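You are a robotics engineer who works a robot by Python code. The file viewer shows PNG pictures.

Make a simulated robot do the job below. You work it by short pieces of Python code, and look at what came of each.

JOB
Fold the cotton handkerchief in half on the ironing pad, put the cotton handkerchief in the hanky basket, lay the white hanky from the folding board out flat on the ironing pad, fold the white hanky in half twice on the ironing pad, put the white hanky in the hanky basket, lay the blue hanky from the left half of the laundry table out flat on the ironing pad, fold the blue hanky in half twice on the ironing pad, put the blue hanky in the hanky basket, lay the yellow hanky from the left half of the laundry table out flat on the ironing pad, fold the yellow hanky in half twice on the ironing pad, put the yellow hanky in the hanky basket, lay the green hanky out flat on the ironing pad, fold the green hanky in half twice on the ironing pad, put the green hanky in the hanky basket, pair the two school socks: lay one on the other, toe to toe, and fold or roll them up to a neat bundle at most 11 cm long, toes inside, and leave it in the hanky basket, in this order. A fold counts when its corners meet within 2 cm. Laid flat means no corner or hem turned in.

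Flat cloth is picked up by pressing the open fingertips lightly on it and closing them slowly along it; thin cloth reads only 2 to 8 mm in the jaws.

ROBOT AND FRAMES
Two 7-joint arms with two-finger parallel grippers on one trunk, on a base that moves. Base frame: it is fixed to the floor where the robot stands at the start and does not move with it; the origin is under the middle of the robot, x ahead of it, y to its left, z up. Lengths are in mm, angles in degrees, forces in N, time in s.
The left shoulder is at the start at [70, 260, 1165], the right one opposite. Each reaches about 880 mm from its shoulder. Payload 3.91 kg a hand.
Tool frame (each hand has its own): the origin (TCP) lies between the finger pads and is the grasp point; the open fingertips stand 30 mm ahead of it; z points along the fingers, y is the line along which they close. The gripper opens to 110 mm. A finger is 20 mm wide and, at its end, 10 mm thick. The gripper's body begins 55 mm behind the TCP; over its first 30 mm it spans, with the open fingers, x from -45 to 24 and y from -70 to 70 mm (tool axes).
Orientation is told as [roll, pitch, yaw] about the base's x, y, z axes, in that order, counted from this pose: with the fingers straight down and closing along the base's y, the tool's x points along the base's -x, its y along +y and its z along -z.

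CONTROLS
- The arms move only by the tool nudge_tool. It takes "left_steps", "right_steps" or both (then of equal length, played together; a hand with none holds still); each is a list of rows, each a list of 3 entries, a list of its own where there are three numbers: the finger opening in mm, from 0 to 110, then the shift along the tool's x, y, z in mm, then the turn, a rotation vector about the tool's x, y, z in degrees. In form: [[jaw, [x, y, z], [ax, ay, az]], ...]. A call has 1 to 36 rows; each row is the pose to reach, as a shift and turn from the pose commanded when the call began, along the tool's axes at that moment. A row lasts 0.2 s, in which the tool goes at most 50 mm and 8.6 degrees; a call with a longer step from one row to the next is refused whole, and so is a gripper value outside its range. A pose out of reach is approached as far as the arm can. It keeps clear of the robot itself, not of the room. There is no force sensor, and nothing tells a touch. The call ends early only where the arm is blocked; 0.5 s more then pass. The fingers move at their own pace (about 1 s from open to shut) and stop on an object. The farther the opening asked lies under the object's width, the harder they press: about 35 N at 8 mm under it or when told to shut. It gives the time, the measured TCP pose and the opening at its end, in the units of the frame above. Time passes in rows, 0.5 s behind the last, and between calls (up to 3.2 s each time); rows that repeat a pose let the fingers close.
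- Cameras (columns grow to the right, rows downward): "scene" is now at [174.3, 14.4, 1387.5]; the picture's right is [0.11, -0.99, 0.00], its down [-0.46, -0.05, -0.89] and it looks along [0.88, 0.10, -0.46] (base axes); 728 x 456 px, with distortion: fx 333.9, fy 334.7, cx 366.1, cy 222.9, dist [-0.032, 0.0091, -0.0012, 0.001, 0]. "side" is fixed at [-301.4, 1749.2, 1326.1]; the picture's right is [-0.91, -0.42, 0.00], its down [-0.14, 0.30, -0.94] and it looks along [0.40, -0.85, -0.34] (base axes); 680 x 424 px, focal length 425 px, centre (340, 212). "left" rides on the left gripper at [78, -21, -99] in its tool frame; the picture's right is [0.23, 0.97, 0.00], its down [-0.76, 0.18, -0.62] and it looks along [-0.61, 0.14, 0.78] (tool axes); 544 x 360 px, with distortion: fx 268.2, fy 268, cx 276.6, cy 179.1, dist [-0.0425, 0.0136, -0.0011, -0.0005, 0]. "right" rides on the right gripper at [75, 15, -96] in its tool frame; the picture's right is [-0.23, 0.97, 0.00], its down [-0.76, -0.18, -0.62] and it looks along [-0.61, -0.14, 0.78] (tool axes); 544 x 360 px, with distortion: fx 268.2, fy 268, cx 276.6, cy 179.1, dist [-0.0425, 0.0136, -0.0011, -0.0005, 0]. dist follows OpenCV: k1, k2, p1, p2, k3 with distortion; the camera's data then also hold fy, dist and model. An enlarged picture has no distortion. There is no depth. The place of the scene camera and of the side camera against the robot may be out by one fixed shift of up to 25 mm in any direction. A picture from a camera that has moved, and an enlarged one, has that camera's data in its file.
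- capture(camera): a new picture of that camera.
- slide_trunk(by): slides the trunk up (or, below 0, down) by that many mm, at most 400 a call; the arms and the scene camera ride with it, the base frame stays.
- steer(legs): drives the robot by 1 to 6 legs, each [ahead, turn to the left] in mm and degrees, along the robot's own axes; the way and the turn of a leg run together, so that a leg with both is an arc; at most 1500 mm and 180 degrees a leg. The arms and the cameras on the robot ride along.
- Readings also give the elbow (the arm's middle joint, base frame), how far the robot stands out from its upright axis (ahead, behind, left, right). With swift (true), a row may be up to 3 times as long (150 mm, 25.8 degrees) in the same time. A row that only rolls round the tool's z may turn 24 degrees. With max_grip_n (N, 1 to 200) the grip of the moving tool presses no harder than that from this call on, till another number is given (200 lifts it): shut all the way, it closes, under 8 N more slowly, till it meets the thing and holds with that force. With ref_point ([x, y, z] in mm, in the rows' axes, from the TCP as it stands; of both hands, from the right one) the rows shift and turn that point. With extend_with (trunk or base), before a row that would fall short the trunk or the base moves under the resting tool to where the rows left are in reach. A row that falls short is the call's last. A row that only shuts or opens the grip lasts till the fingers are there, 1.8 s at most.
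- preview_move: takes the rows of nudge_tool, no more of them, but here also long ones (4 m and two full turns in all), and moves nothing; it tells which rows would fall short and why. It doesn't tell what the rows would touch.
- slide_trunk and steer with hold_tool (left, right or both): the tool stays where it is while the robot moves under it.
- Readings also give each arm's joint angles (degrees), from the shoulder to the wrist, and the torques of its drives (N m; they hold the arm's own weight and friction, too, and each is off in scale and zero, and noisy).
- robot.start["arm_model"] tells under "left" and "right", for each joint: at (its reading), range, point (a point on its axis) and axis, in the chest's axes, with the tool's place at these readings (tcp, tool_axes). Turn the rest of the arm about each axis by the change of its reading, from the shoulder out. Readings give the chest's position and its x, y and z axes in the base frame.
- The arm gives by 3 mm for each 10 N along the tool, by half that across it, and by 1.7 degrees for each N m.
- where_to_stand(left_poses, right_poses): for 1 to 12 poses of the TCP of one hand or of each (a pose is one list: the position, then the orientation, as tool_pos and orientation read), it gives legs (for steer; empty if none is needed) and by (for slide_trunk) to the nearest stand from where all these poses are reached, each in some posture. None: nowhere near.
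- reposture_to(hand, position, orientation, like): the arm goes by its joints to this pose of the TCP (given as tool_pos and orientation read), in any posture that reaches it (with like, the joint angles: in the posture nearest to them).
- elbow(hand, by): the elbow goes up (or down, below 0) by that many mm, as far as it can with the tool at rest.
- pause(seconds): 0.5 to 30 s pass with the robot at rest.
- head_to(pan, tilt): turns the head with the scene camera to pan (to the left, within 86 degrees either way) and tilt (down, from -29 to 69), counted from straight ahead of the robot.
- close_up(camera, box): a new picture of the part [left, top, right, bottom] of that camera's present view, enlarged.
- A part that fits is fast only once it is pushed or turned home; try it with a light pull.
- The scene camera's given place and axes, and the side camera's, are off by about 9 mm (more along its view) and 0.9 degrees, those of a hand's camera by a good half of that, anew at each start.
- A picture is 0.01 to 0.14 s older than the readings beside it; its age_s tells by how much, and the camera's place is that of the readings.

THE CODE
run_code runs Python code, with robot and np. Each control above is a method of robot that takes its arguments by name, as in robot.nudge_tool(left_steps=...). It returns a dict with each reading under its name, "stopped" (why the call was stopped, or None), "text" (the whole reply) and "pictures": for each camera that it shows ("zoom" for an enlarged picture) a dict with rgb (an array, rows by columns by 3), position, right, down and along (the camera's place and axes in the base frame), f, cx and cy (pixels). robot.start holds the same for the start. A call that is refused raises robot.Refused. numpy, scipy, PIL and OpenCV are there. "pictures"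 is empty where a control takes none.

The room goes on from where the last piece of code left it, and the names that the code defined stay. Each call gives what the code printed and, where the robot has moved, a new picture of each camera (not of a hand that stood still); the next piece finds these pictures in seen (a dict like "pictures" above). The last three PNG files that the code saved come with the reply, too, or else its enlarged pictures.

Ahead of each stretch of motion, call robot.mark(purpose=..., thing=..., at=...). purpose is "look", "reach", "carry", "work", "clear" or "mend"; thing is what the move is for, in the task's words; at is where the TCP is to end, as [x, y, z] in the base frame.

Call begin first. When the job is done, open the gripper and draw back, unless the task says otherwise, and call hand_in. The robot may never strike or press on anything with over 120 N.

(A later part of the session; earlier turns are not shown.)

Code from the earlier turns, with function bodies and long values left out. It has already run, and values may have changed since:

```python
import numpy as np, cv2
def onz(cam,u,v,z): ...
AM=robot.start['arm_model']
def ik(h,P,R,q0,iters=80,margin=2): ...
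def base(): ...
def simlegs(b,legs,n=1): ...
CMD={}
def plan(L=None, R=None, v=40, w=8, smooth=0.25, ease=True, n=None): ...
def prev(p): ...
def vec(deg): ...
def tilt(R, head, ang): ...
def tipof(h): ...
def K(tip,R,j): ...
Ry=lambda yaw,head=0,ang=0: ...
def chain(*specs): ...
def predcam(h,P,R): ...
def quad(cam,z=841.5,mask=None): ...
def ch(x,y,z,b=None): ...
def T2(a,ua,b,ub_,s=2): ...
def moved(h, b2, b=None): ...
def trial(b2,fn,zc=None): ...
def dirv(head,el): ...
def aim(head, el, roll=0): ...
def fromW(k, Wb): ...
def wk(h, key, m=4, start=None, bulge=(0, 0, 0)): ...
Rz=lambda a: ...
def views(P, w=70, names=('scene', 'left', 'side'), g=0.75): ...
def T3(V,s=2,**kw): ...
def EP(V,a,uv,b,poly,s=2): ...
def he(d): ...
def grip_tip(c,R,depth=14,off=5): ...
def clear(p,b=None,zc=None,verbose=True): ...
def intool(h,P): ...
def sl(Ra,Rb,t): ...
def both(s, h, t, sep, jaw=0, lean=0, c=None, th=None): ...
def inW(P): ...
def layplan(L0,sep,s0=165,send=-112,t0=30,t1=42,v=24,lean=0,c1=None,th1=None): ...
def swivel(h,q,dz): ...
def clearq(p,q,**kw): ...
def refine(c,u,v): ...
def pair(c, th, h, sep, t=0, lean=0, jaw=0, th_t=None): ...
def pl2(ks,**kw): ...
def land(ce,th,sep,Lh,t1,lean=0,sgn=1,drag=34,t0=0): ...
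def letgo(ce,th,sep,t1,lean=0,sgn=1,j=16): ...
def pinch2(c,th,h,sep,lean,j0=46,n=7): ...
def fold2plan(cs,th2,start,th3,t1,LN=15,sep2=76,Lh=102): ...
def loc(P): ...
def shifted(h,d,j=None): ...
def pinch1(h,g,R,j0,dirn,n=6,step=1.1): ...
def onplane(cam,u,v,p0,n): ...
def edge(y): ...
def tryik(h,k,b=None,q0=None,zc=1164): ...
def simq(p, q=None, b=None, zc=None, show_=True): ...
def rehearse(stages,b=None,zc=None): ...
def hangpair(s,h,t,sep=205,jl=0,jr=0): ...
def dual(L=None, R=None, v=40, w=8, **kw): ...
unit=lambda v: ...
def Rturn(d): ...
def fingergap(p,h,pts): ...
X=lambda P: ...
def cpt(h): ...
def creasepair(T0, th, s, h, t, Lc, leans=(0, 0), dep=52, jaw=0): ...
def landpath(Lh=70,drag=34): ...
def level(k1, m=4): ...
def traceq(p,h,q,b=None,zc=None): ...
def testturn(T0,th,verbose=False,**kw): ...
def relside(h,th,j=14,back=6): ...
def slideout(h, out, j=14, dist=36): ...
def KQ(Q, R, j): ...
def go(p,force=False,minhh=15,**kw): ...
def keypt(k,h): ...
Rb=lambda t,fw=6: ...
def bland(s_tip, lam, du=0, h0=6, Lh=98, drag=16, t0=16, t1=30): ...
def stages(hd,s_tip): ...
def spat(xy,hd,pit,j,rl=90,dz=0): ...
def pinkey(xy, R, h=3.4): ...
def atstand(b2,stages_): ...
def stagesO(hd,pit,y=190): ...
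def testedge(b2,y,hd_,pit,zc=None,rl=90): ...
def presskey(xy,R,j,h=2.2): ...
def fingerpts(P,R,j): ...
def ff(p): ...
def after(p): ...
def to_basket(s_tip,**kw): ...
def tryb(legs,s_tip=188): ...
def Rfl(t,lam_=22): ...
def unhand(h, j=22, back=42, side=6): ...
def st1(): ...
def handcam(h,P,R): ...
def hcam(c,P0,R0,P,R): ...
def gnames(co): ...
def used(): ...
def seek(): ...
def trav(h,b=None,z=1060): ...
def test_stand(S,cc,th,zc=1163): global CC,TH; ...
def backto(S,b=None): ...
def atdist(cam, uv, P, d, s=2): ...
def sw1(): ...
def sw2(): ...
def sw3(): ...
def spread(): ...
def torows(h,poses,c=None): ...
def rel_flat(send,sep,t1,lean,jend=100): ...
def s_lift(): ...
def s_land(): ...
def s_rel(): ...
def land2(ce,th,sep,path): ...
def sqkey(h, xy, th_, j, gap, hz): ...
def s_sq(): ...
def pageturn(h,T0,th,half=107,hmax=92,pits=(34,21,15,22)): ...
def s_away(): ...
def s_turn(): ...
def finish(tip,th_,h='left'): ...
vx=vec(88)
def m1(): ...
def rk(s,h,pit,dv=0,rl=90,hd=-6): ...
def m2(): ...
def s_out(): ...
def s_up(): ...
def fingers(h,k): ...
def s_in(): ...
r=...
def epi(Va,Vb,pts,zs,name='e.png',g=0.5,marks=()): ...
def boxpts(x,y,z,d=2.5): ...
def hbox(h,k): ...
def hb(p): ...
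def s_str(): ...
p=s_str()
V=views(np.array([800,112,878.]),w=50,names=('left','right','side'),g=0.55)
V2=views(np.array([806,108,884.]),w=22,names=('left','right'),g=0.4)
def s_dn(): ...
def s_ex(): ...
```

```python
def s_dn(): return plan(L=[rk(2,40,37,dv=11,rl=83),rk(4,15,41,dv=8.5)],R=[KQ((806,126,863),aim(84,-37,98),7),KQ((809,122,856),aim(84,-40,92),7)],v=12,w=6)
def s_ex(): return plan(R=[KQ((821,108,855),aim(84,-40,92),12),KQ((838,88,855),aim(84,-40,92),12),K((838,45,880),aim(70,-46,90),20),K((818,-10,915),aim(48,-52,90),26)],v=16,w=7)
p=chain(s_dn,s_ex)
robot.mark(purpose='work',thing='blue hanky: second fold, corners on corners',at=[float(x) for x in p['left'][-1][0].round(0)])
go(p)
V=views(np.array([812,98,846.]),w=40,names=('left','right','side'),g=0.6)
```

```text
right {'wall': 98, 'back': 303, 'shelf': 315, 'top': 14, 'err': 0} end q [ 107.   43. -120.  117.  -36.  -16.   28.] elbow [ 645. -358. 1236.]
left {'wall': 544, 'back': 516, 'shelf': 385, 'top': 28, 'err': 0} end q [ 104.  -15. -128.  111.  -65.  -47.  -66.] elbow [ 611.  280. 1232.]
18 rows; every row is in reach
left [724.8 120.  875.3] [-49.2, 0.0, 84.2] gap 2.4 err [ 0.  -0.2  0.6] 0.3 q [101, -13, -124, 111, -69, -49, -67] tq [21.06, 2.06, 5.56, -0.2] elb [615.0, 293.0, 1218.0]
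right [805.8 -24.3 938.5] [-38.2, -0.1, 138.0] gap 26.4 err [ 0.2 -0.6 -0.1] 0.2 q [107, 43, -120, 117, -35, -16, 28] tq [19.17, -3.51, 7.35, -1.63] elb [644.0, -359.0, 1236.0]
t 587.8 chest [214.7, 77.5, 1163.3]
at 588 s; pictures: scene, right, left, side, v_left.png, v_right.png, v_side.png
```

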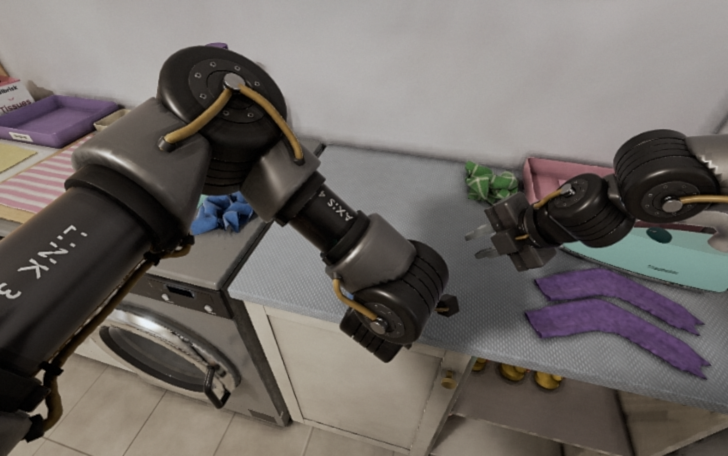

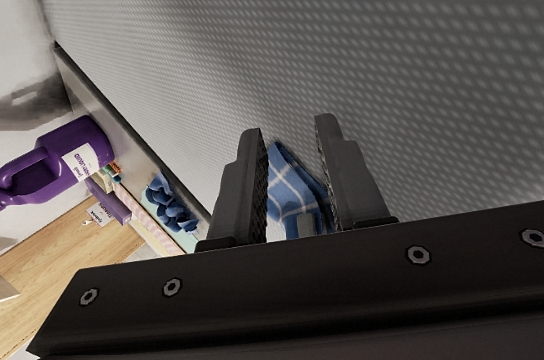

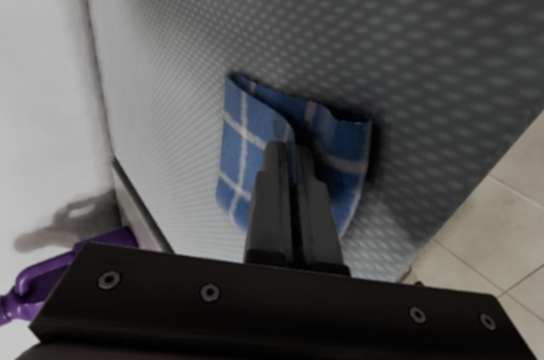

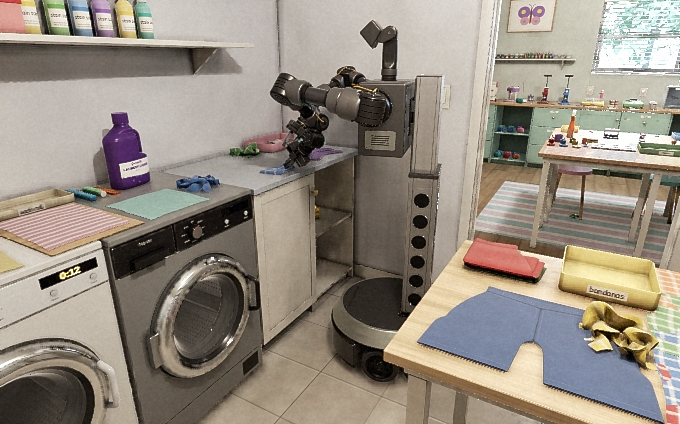

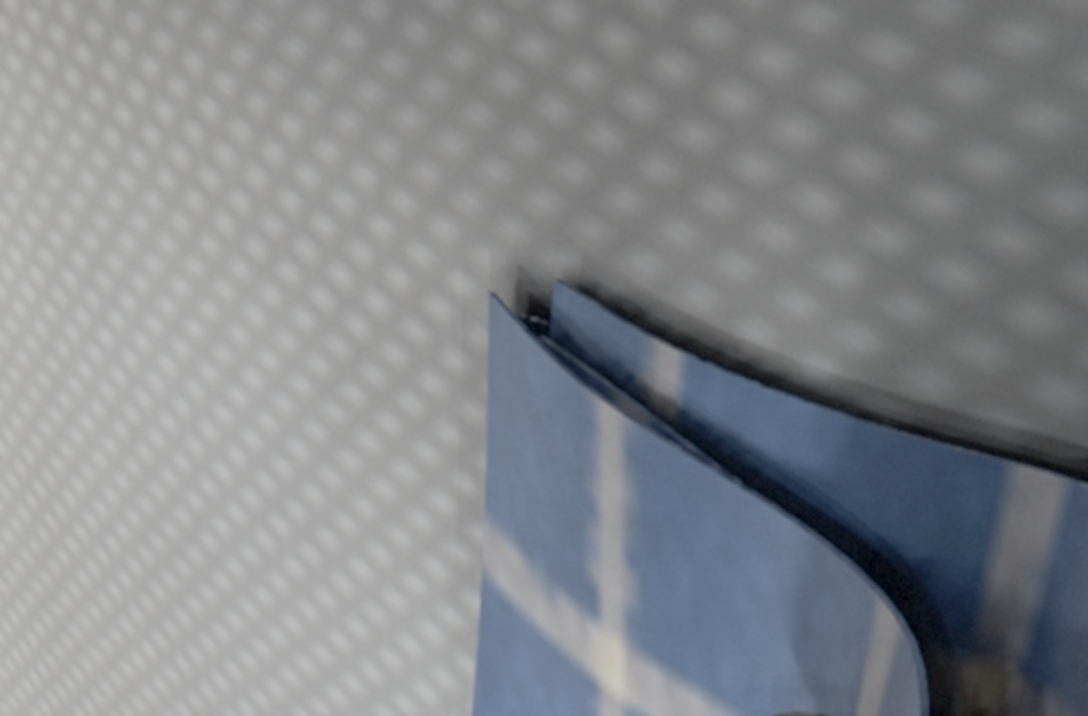

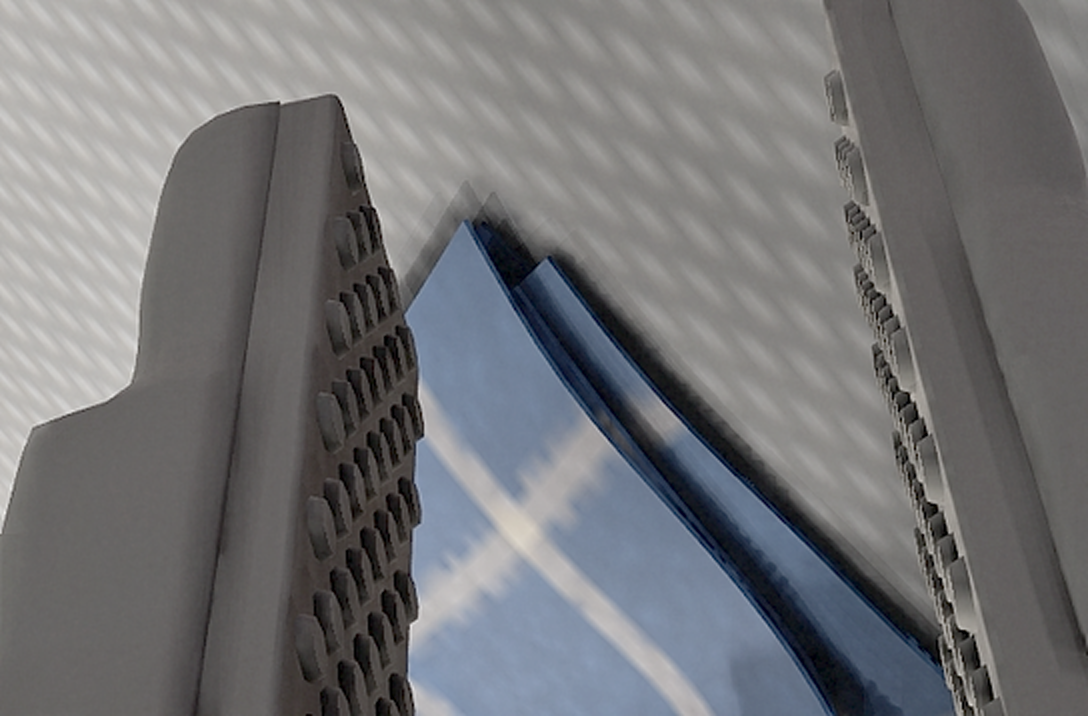

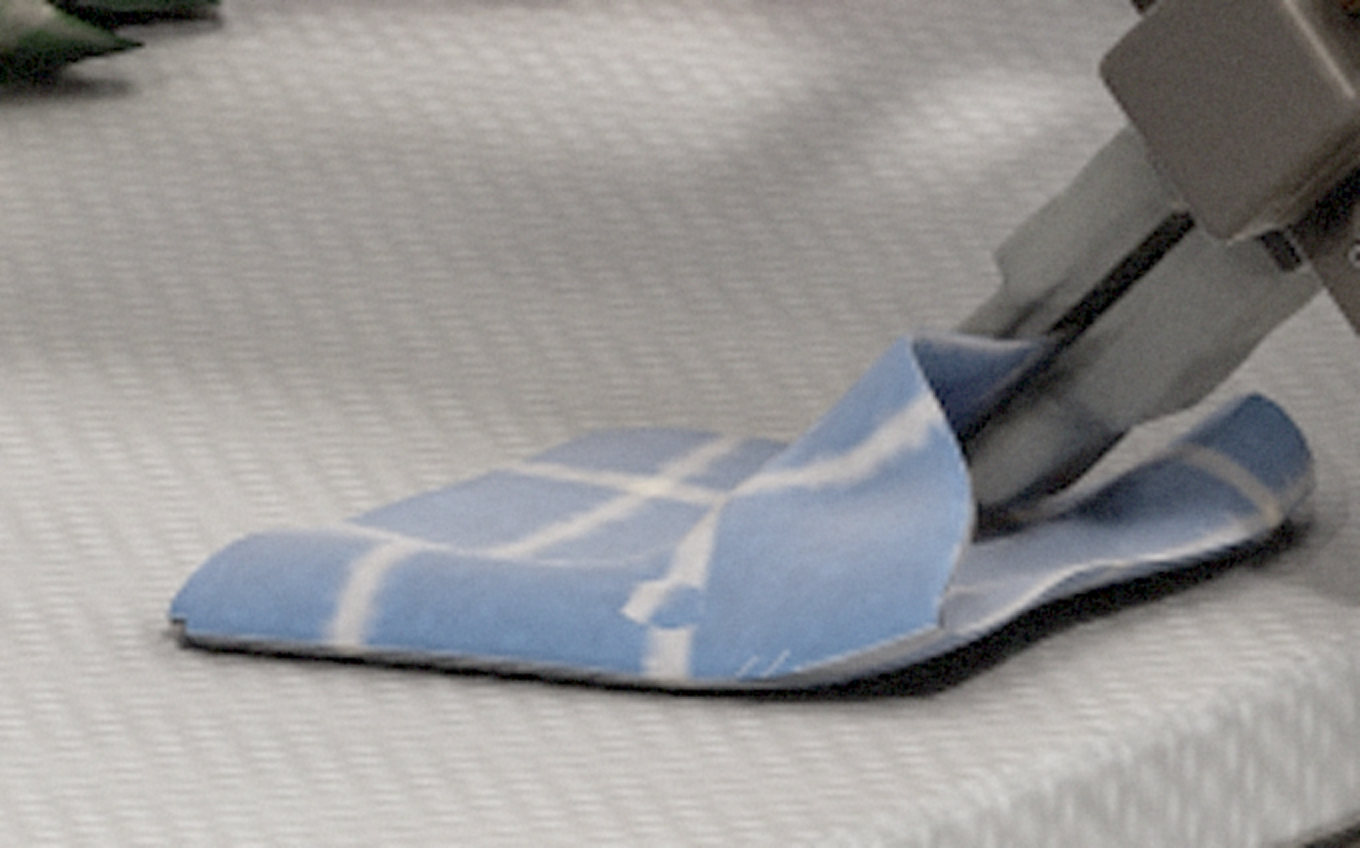

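```python
cs=dict(outer=T3(V,left=(490,292),right=(467,221)),low2=T3(V,left=(557,281),right=(550,257)),low1=T3(V,left=(530,316),right=(480,222)),inner=T3(V,left=(538,335),right=(512,291)))
for k,v in cs.items(): print(k,v)
import linecache,re
HS={int(k[4:]):''.join(v[2]) for k,v in linecache.cache.items() if re.fullmatch(r'code\d+',k) and len(v)>2}
print(len(HS),min(HS),max(HS))
print([k for k in sorted(HS) if 'presskey' in HS[k]],[k for k in sorted(HS) if 'to_basket' in HS[k]])
```

```text
outer (array([829.4,  95.4, 842.6]), [0.2, 0.2])
low2 (array([820.1,  91.7, 840.2]), [0.2, 0.2])
low1 (array([828.3,  98.2, 838.4]), [0.8, 0.8])
inner (array([820.2,  97.5, 842.5]), [0.6, 0.6])
387 0 386
[264, 298, 368, 386] [271, 272, 273, 275, 369, 386]
at 588 s; pictures: none, as the robot has not moved
```

```python
Rd=Ry(-177,180,10)
def s_so(): return slideout('left',-vx,j=14,dist=40)
def s_hv():
    t_=tipof('left');R_=CMD['left'][1]
    return dual(L=[K(t_+np.array([-4,-4,30]),sl(R_,Rd,0.2),18),K((765,125,915),sl(R_,Rd,0.7),30),K((772,152,905),Rd,38)],
                R=[K((760,-70,935),aim(38,-52,90),36),K((650,-20,915),aim(32,-52,90),48)],v=32,w=8)
rehearse([('so',s_so),('hv',s_hv)])
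p=chain(s_so,s_hv);print(hb(p))
```

```text
so 4 rows, hh 52
left {'wall': 503, 'back': 510, 'shelf': 386, 'top': 28, 'err': 0} end q [ 102.  -18. -122.  106.  -70.  -45.  -68.] elbow [ 610.  262. 1218.]
   left margin [68, 5, 23, 33, 14, 67, 103] err 0.4
hv 16 rows, hh 0
left {'wall': 492, 'back': 349, 'shelf': 247, 'top': 37, 'err': 0} end q [ 102.  -15. -115.   47.  -84.   36.  -37.] elbow [ 611.  275. 1223.]
right {'wall': 55, 'back': 389, 'shelf': 314, 'top': 97, 'err': 39} end q [ 126.   18. -147.  144.  -27.  -39.   76.] elbow [ 648. -218. 1355.]
   left margin [66, 4, 27, 40, 0, 74, 108] err 0.2
   right margin [44, 41, 0, 0, 35, 75, 96] err 39.1
nearest at end [746.  80. 996.] [659.   1. 962.]
[68, 62, 53, 43, 33, 17, 5, 2, 5, 4, 29, 35, 38, 48, 60, 69, 86, 104, 118, 122]
at 588 s; pictures: none, as the robot has not moved
```

```python
def s_so():
    a=slideout('left',-vx,j=14,dist=40);b=plan(R=[K((790,-75,925),aim(40,-58,90),30)],n=4,ease=False);return {'left':a['left'],'right':b['right']}
def s_hv():
    t_=tipof('left');R_=CMD['left'][1]
    return dual(L=[K(t_+np.array([0,-2,30]),sl(R_,Rd,0.2),18),K((768,140,912),sl(R_,Rd,0.7),30),K((774,154,895),Rd,38)],
                R=[K((735,-45,915),aim(36,-66,90),36),K((665,45,895),aim(32,-66,90),48),KQ((612,112,862),aim(28,-54,90),48)],v=32,w=8)
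def s_pr(): return plan(L=[presskey((775,153),Rd,38,6),presskey((775,153),Rd,38,2.0)],v=16)
def s_sl(): return plan(L=[presskey((703,150),Rd,38,2.0)],v=12)
hd=26;Rk=aim(hd,-41,90);f=Rk[:,2];E0=np.array([644.5,143,840.5]);Q0=E0+23*f
def s_gr(): return plan(R=[KQ((612,132,842),aim(hd+2,-49,90),48),KQ(Q0+np.array([-22,-9,-7]),Rk,42),KQ(Q0+np.array([-2,0,-6]),Rk,36),KQ(Q0,Rk,30),KQ(Q0+np.array([1.5,0,11]),Rk,26),KQ(Q0+np.array([6,0,23]),Rk,20)],v=13,w=6,smooth=0.15)
rehearse([('so',s_so),('hv',s_hv),('pr',s_pr),('sl',s_sl),('gr',s_gr)])
p=chain(s_so,s_hv);print(hb(p));r=prev(p)
```

```text
so 4 rows, hh 75
left {'wall': 503, 'back': 510, 'shelf': 386, 'top': 28, 'err': 0} end q [ 102.  -18. -122.  106.  -70.  -45.  -68.] elbow [ 610.  262. 1218.]
right {'wall': 65, 'back': 391, 'shelf': 318, 'top': 100, 'err': 0} end q [ 114.   48. -122.  124.  -45.  -15.   39.] elbow [ 618. -390. 1259.]
   left margin [68, 5, 23, 33, 14, 67, 103] err 0.4
   right margin [56, 67, 25, 20, 39, 99, 133] err 0.2
hv 16 rows, hh -33
left {'wall': 494, 'back': 347, 'shelf': 250, 'top': 37, 'err': 0} end q [ 100.  -15. -115.   45.  -84.   35.  -38.] elbow [ 613.  274. 1215.]
right {'wall': 73, 'back': 420, 'shelf': 278, 'top': 111, 'err': 0} end q [ 114.  -15. -125.  138.  -68.  -40.  132.] elbow [ 635.    6. 1293.]
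   left margin [66, 4, 27, 40, 0, 74, 107] err 0.3
   right margin [54, 8, 22, 6, 16, 75, 40] err 0.5
pr 5 rows, hh 110
left {'wall': 606, 'back': 346, 'shelf': 254, 'top': 79, 'err': 0} end q [  95.  -16. -118.   43.  -80.   32.  -37.] elbow [ 615.  269. 1180.]
   left margin [70, 7, 29, 41, 1, 81, 134] err 0.2
sl 8 rows, hh 44
left {'wall': 605, 'back': 352, 'shelf': 283, 'top': 79, 'err': 0} end q [  94.   -5. -103.   74.  -81.   17.  -17.] elbow [ 623.  343. 1182.]
   left margin [75, 8, 32, 45, 3, 85, 137] err 0.4
gr 10 rows, hh 13
right {'wall': 375, 'back': 539, 'shelf': 332, 'top': 59, 'err': 8} end q [ 104.  -22. -131.  128.  -83.  -52.  145.] elbow [ 630.   46. 1229.]
   right margin [57, 0, 14, 7, 0, 61, 25] err 8.3
nearest at end [747. 107. 986.] [646. 103. 986.]
[73, 72, 69, 64, 46, 16, 2, 1, 1, 0, 1, 1, 0, 1, 10, 25, 46, 72, 93, 101]
20 rows; every row is in reach
at 588 s; pictures: scene, side
```

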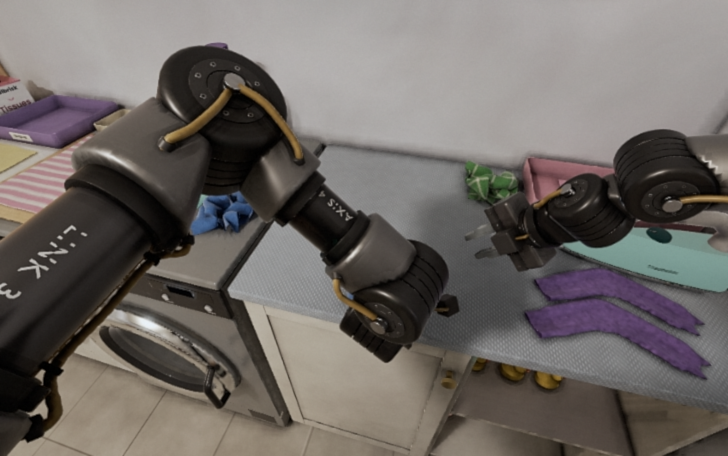

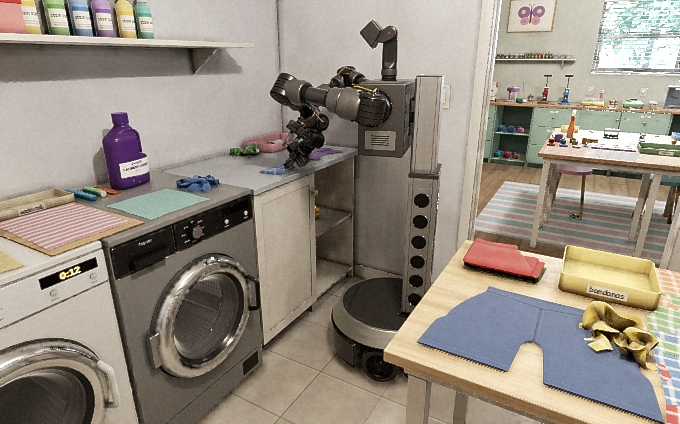

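```python
def qm(h,k,q0,b=None):
    b=base() if b is None else b;A=Rz(b[2]);c=np.array([b[0],b[1],1163.]);q,e=ik(h,A.T@(k[0]-c),A.T@k[1],np.array(q0,float),iters=150,margin=0.3)
    rg=np.array(AM[h]['range']);return q.round(0).astype(int).tolist(),np.minimum(q-rg[:,0],rg[:,1]-q).round(0).astype(int).tolist(),round(e,1)
for bb in(base(),simlegs(base(),[[-72,0]])[-1]):
  print(bb.round(0))
  for y in(100,143):
    for hd_ in(26,36):
        Rk_=aim(hd_,-41,90);Q=np.array([edge(y)-32,y,840.5])+23*Rk_[:,2]
        print(y,hd_,qm('right',KQ(Q+np.array([-22,-9,-7]),Rk_,42),[110,0,-125,130,-68,-40,120],bb),qm('right',KQ(Q+np.array([6,0,23]),Rk_,20),[110,0,-125,130,-68,-40,120],bb)[1:])
```

```text
[215.  78.   9.]
100 26 ([102, -23, -139, 135, -84, -58, 154], [68, 0, 8, 9, 0, 57, 18], np.float64(16.6)) ([64, 0, 9, 9, 0, 59, 18], np.float64(4.5))
100 36 ([106, -23, -147, 137, -66, -70, 137], [64, 0, 0, 7, 18, 45, 35], np.float64(9.7)) ([66, 9, 10, 7, 8, 49, 38], np.float64(0.2))
143 26 ([101, -23, -133, 129, -84, -54, 147], [69, 0, 14, 15, 0, 61, 25], np.float64(10.9)) ([65, 0, 15, 16, 2, 63, 26], np.float64(0.1))
143 36 ([101, -23, -137, 131, -81, -63, 141], [69, 0, 10, 13, 3, 52, 31], np.float64(0.1)) ([67, 11, 18, 14, 12, 55, 51], np.float64(0.0))
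[144.  66.   9.]
100 26 ([100, -7, -133, 125, -70, -60, 120], [70, 16, 14, 19, 14, 55, 52], np.float64(0.0)) ([68, 22, 19, 21, 20, 58, 64], np.float64(0.0))
100 36 ([95, 10, -126, 126, -45, -64, 74], [75, 33, 21, 18, 39, 51, 98], np.float64(0.1)) ([72, 36, 24, 20, 40, 57, 102], np.float64(0.0))
143 26 ([100, -10, -130, 118, -68, -56, 116], [70, 13, 17, 26, 16, 59, 56], np.float64(0.0)) ([68, 17, 21, 27, 21, 62, 66], np.float64(0.0))
143 36 ([97, 2, -126, 120, -48, -60, 81], [73, 25, 21, 24, 36, 55, 91], np.float64(0.1)) ([71, 28, 24, 25, 38, 60, 96], np.float64(0.1))
at 588 s; pictures: none, as the robot has not moved
```

```python
def s_hv():
    t_=tipof('left');R_=CMD['left'][1]
    return plan(L=[K(t_+np.array([0,-2,30]),sl(R_,Rd,0.2),18),K((768,140,912),sl(R_,Rd,0.7),30),K((774,154,895),Rd,38)],v=32,w=8)
p=chain(s_so,s_hv);print(hb(p))
robot.mark(purpose='clear',thing='blue hanky (folded twice)',at=[float(x) for x in p['left'][-1][0].round(0)])
go(p)
V=views(np.array([775,150,846.]),w=85,names=('scene','right','side'),g=0.6)
```

```text
nearest at end [ 767.   82. 1033.] [ 772.  -31. 1034.]
[73, 72, 69, 64, 55, 41, 30, 26, 29, 30, 29, 45, 70, 79, 79, 83, 93, 105, 112, 114]
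right {'wall': 65, 'back': 391, 'shelf': 318, 'top': 100, 'err': 0} end q [ 114.   48. -122.  124.  -45.  -15.   39.] elbow [ 618. -390. 1259.]
left {'wall': 494, 'back': 347, 'shelf': 250, 'top': 28, 'err': 0} end q [ 100.  -15. -115.   45.  -84.   35.  -38.] elbow [ 613.  274. 1215.]
20 rows; every row is in reach
left [779.5 154.  924.3] [-0.3, -10.0, -177.0] gap 38.4 err [ 0.3  0.  -0.2] 0.2 q [104, -15, -124, 53, -73, 43, -29] tq [26.22, 3.37, 5.03, -2.89] elb [610.0, 278.0, 1236.0]
right [777.6 -85.2 950.3] [-32.0, 0.2, 130.0] gap 30.4 err [-0.2  0.  -0.1] 0.2 q [114, 48, -123, 124, -45, -16, 39] tq [17.59, -4.21, 7.1, -1.63] elb [618.0, -389.0, 1261.0]
t 592.4 chest [214.7, 77.6, 1163.3]
at 592 s; pictures: scene, right, left, side, v_scene.png, v_right.png, v_side.png
```

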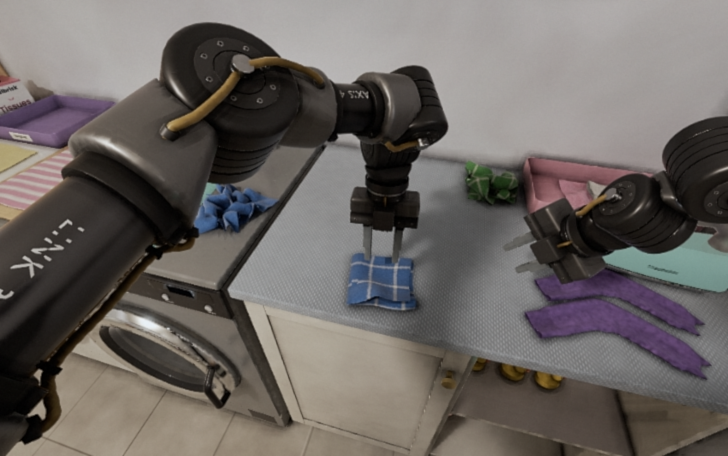

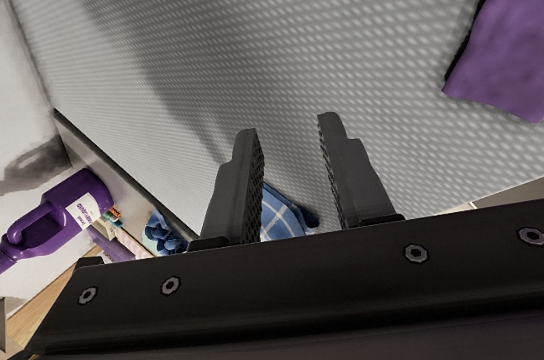

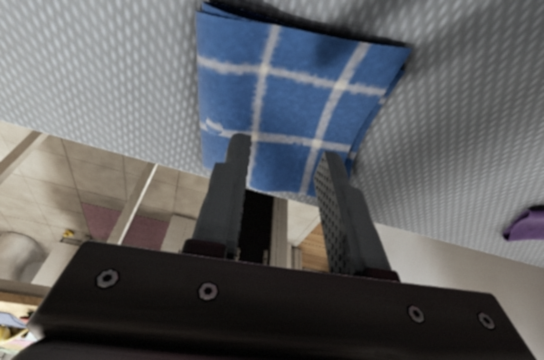

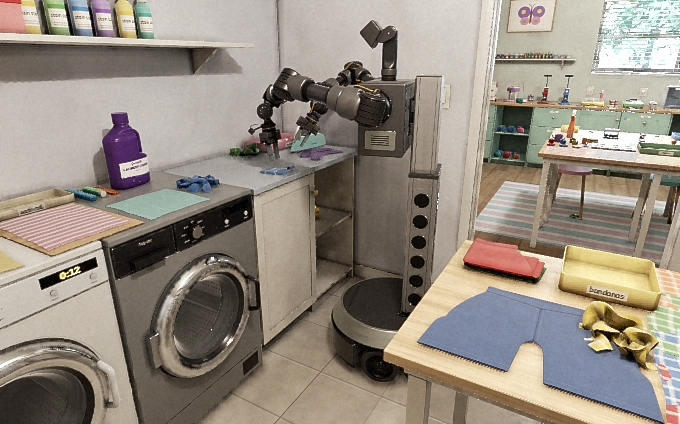

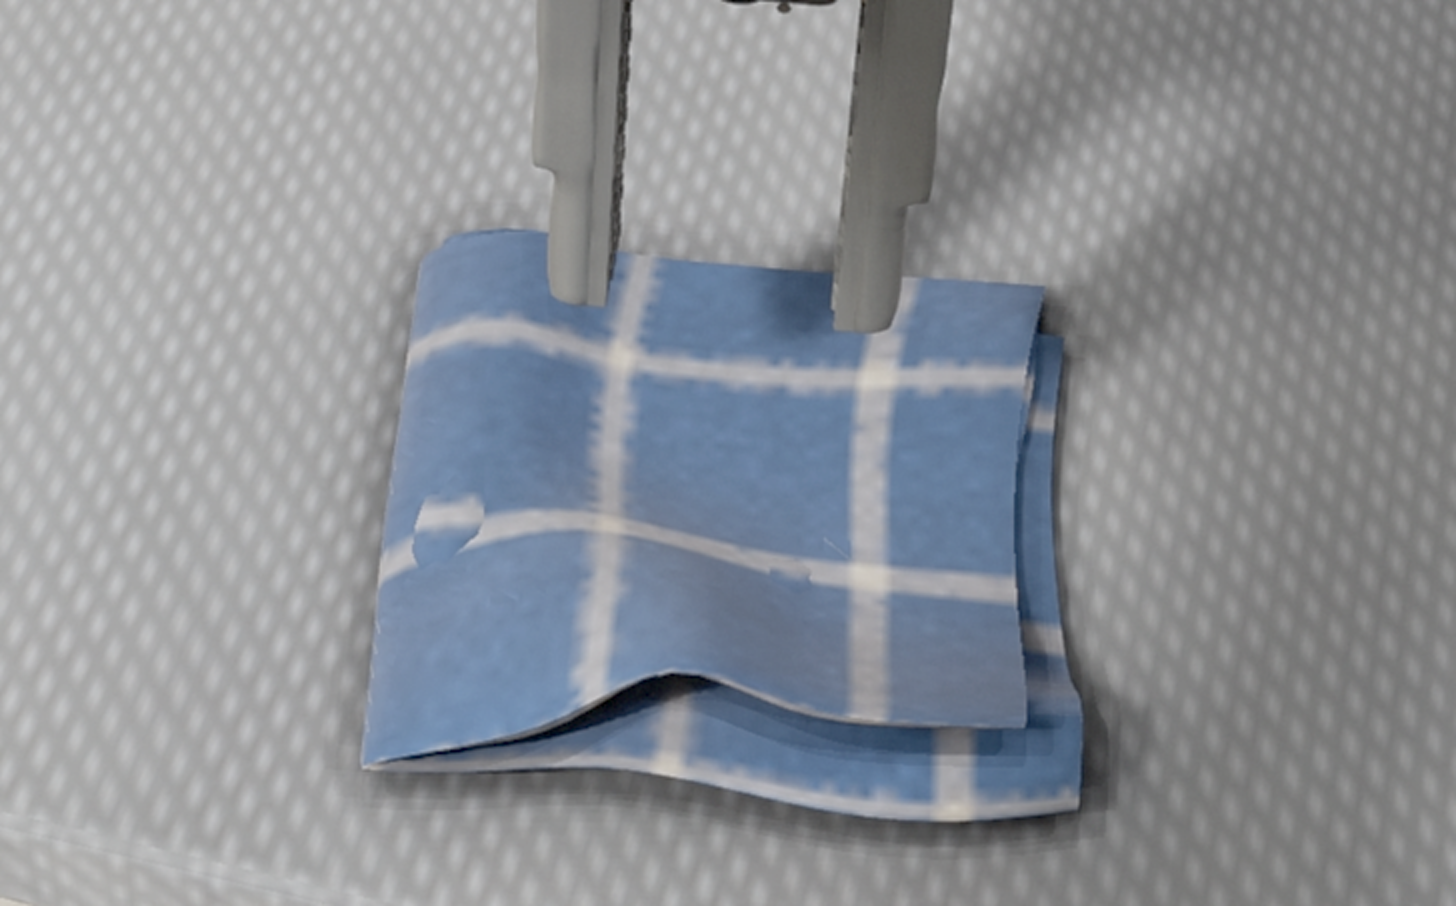

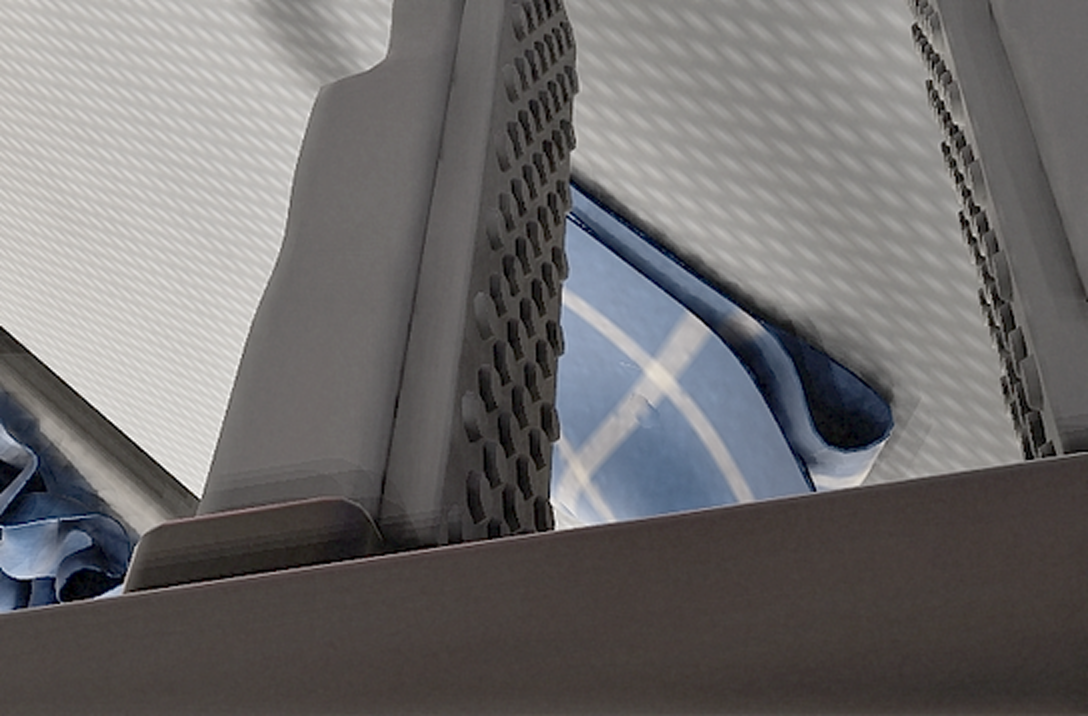

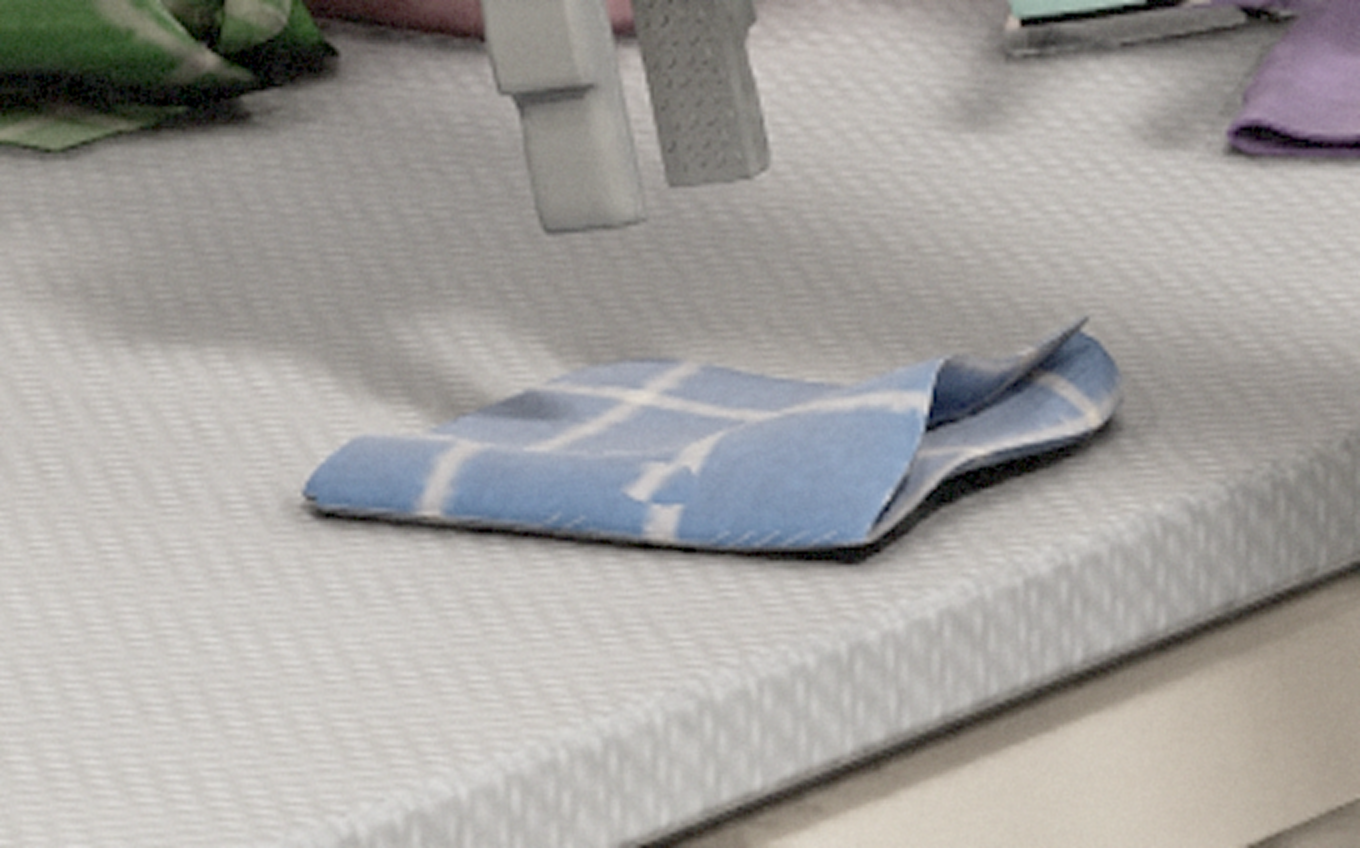

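```python
print('upper near',T3(V,scene=(1026,727),side=(1088,317)))
print('lower near',T3(V,scene=(1079,805),side=(1118,380)),T3(V,scene=(1079,805),right=(893,425)))
print('second crease near',T3(V,scene=(363,768),side=(868,543)),'far',T3(V,scene=(420,265),side=(305,497)))
print('wave top',T3(V,scene=(672,672),side=(942,358)))
print('near low mid',T3(V,scene=(672,776),side=(965,462)))
print('top far',onz(V['scene'],1044/2,287/2,844).round(1),'low2',onz(V['scene'],1063/2,336/2,842).round(1))
V2=views(np.array([822,98,843.]),w=22,names=('left','scene'),g=0.5)
```

```text
upper near (array([713.8,  93.2, 864. ]), [0.9, 0.9])
lower near (array([712.4,  82.8, 848.1]), [2.0, 2.0]) (array([712.6,  82.1, 844.8]), [0.2, 0.2])
second crease near (array([698.7, 203.7, 844.8]), [0.4, 0.4]) far (array([818.4, 218.4, 843.1]), [2.3, 2.3])
wave top (array([711.3, 152.9, 868.7]), [1.2, 1.2])
near low mid (array([706.7, 151.7, 847.2]), [2.1, 2.1])
top far [830.7  95.8 844. ] low2 [820.4  91.2 842. ]
at 592 s; pictures: v_left.png, v_scene.png
```

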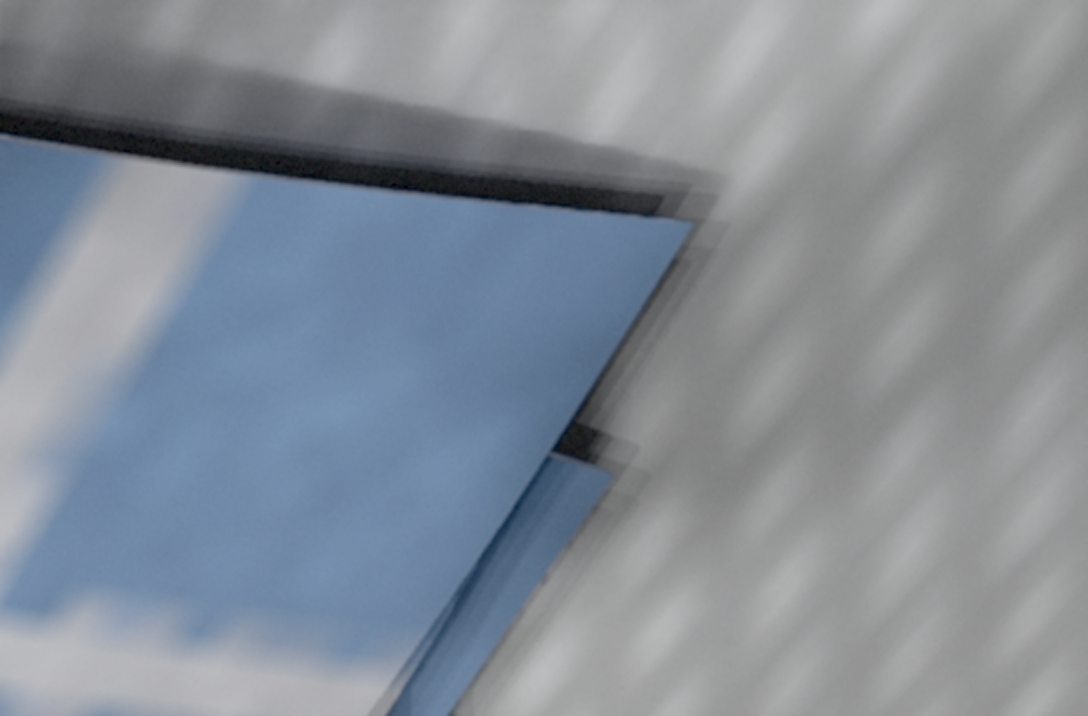

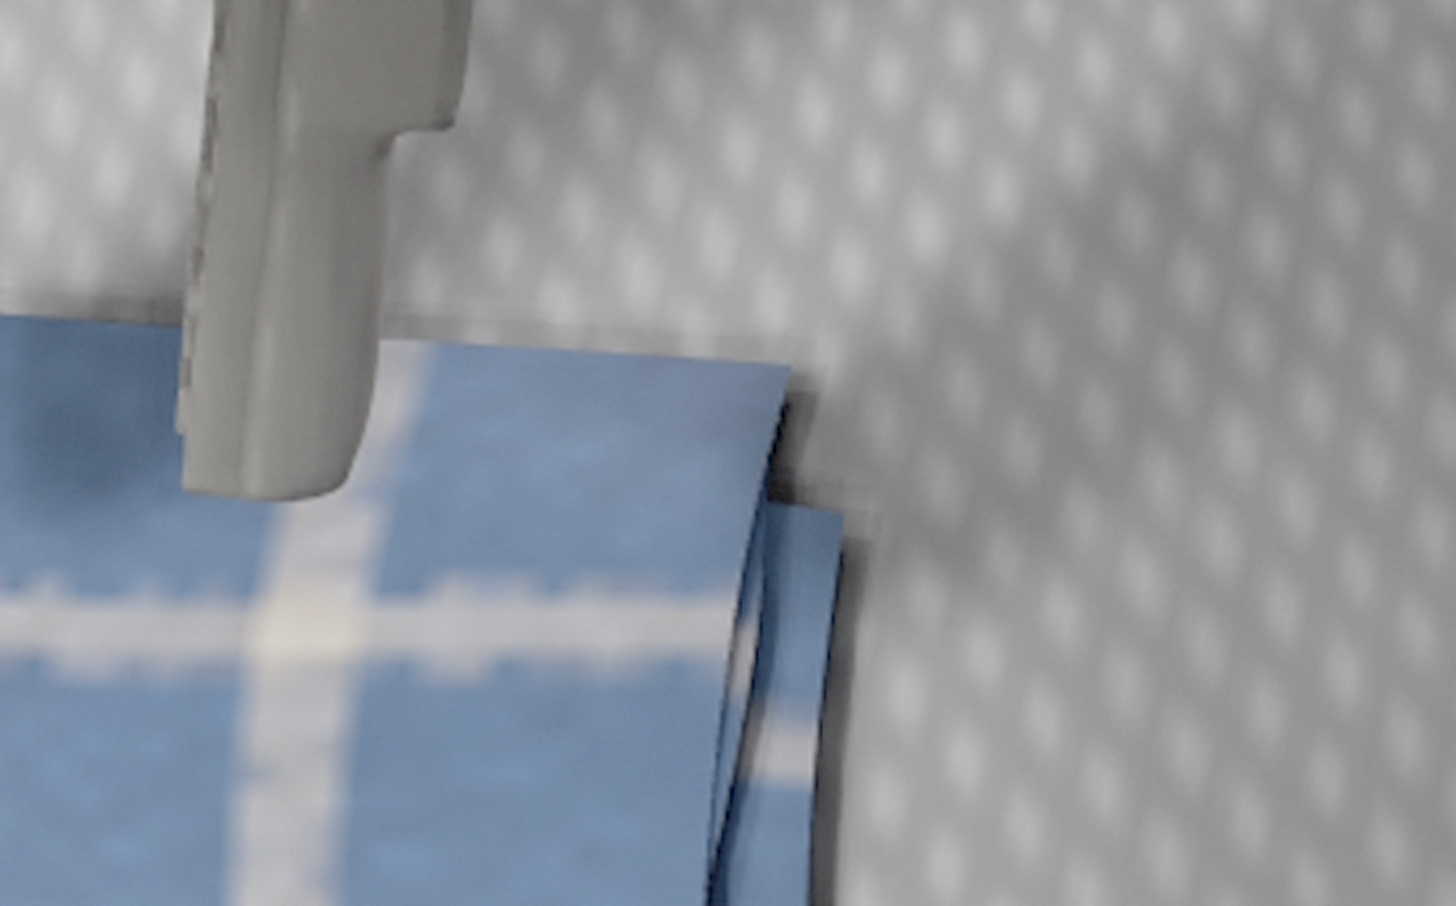

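```python
def sq2(xy,yaw,j,gap,hz,head):
    # pinning finger's outer tip edge at xy, hz over the pad; the other finger lies toward 'head', 'gap' higher
    a_=np.degrees(np.arcsin(gap/(10+j)));R=tilt(Ry(yaw),head,a_);y=R[:,1]*np.sign(R[:,1]@vec(head))
    return K(np.array([xy[0],xy[1],840+hz])+y*(10+j/2),R,j)
px=(714,184);yw=-174
def s_q1(): return plan(L=[K((730,154,882),Ry(yw,180,2),36),sq2(px,yw,34,2.5,16,-84),sq2(px,yw,34,2.5,2.0,-84)],v=16)
def s_q2(): return {'left':[sq2(px,yw,j,2.5,2.0,-84) for j in(34,42,50,58,66,74,74)]}
def s_q3(): return plan(L=[sq2(px,yw,74,2.5,22,-84),K((752,150,872),Ry(-176,180,6),44),K((768,153,868),Rd,38)],v=22)
rehearse([('q1',s_q1),('q2',s_q2),('q3',s_q3)])
for f in fingers('left',sq2(px,yw,74,2.5,2.0,-84)): print(f)
p=chain(s_q1,s_q2,s_q3);print(min(hb(p)))
robot.mark(purpose='work',thing='blue hanky: smooth the folded edge',at=[float(x) for x in sq2(px,yw,74,2.5,2.0,-84)[0].round(0)])
go(p)
V=views(np.array([765,150,846.]),w=85,names=('scene','left','side'),g=0.6)
```

```text
q1 7 rows, hh 120
left {'wall': 610, 'back': 358, 'shelf': 270, 'top': 80, 'err': 0} end q [  99.    0. -110.   89.  -67.   10.   -4.] elbow [ 618.  378. 1212.]
   left margin [66, 11, 27, 55, 11, 79, 147] err 0.3
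q2 7 rows, hh 123
left {'wall': 593, 'back': 425, 'shelf': 346, 'top': 80, 'err': 0} end q [  99.   -4. -111.   85.  -68.   11.   -4.] elbow [ 620.  350. 1212.]
   left margin [71, 19, 36, 55, 16, 104, 168] err 0.1
q3 5 rows, hh 117
left {'wall': 593, 'back': 353, 'shelf': 278, 'top': 94, 'err': 0} end q [ 101.  -14. -122.   54.  -73.   37.  -29.] elbow [ 614.  284. 1216.]
   left margin [68, 9, 25, 52, 11, 78, 143] err 0.2
[[733.0, 102.0, 844.0], [734.0, 92.0, 845.0], [713.0, 99.0, 844.0], [714.0, 90.0, 845.0]]
[[725.0, 175.0, 842.0], [724.0, 185.0, 842.0], [705.0, 173.0, 842.0], [704.0, 183.0, 842.0]]
nearest at end [ 762.   81. 1011.] [ 772.  -31. 1034.]
112
left {'wall': 593, 'back': 353, 'shelf': 270, 'top': 80, 'err': 0} end q [ 101.  -14. -122.   54.  -73.   37.  -29.] elbow [ 614.  284. 1216.]
19 rows; every row is in reach
left [773.1 153.2 897.4] [-0.6, -10.1, -176.8] gap 42.5 err [-0.1  0.2 -0.1] 0.2 q [101, -14, -122, 54, -73, 37, -29] tq [25.91, 2.28, 4.94, -1.73] elb [614.0, 283.0, 1216.0]
right [777.6 -85.1 950.4] [-32.0, 0.2, 130.1] gap 30.4 err [-0.2  0.1 -0. ] 0.2 q [114, 48, -123, 124, -45, -16, 39] tq [17.32, -3.97, 6.97, -1.78] elb [617.0, -389.0, 1261.0]
t 596.6 chest [214.7, 77.8, 1163.3]
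at 597 s; pictures: scene, left, side, v_scene.png, v_left.png, v_side.png
```

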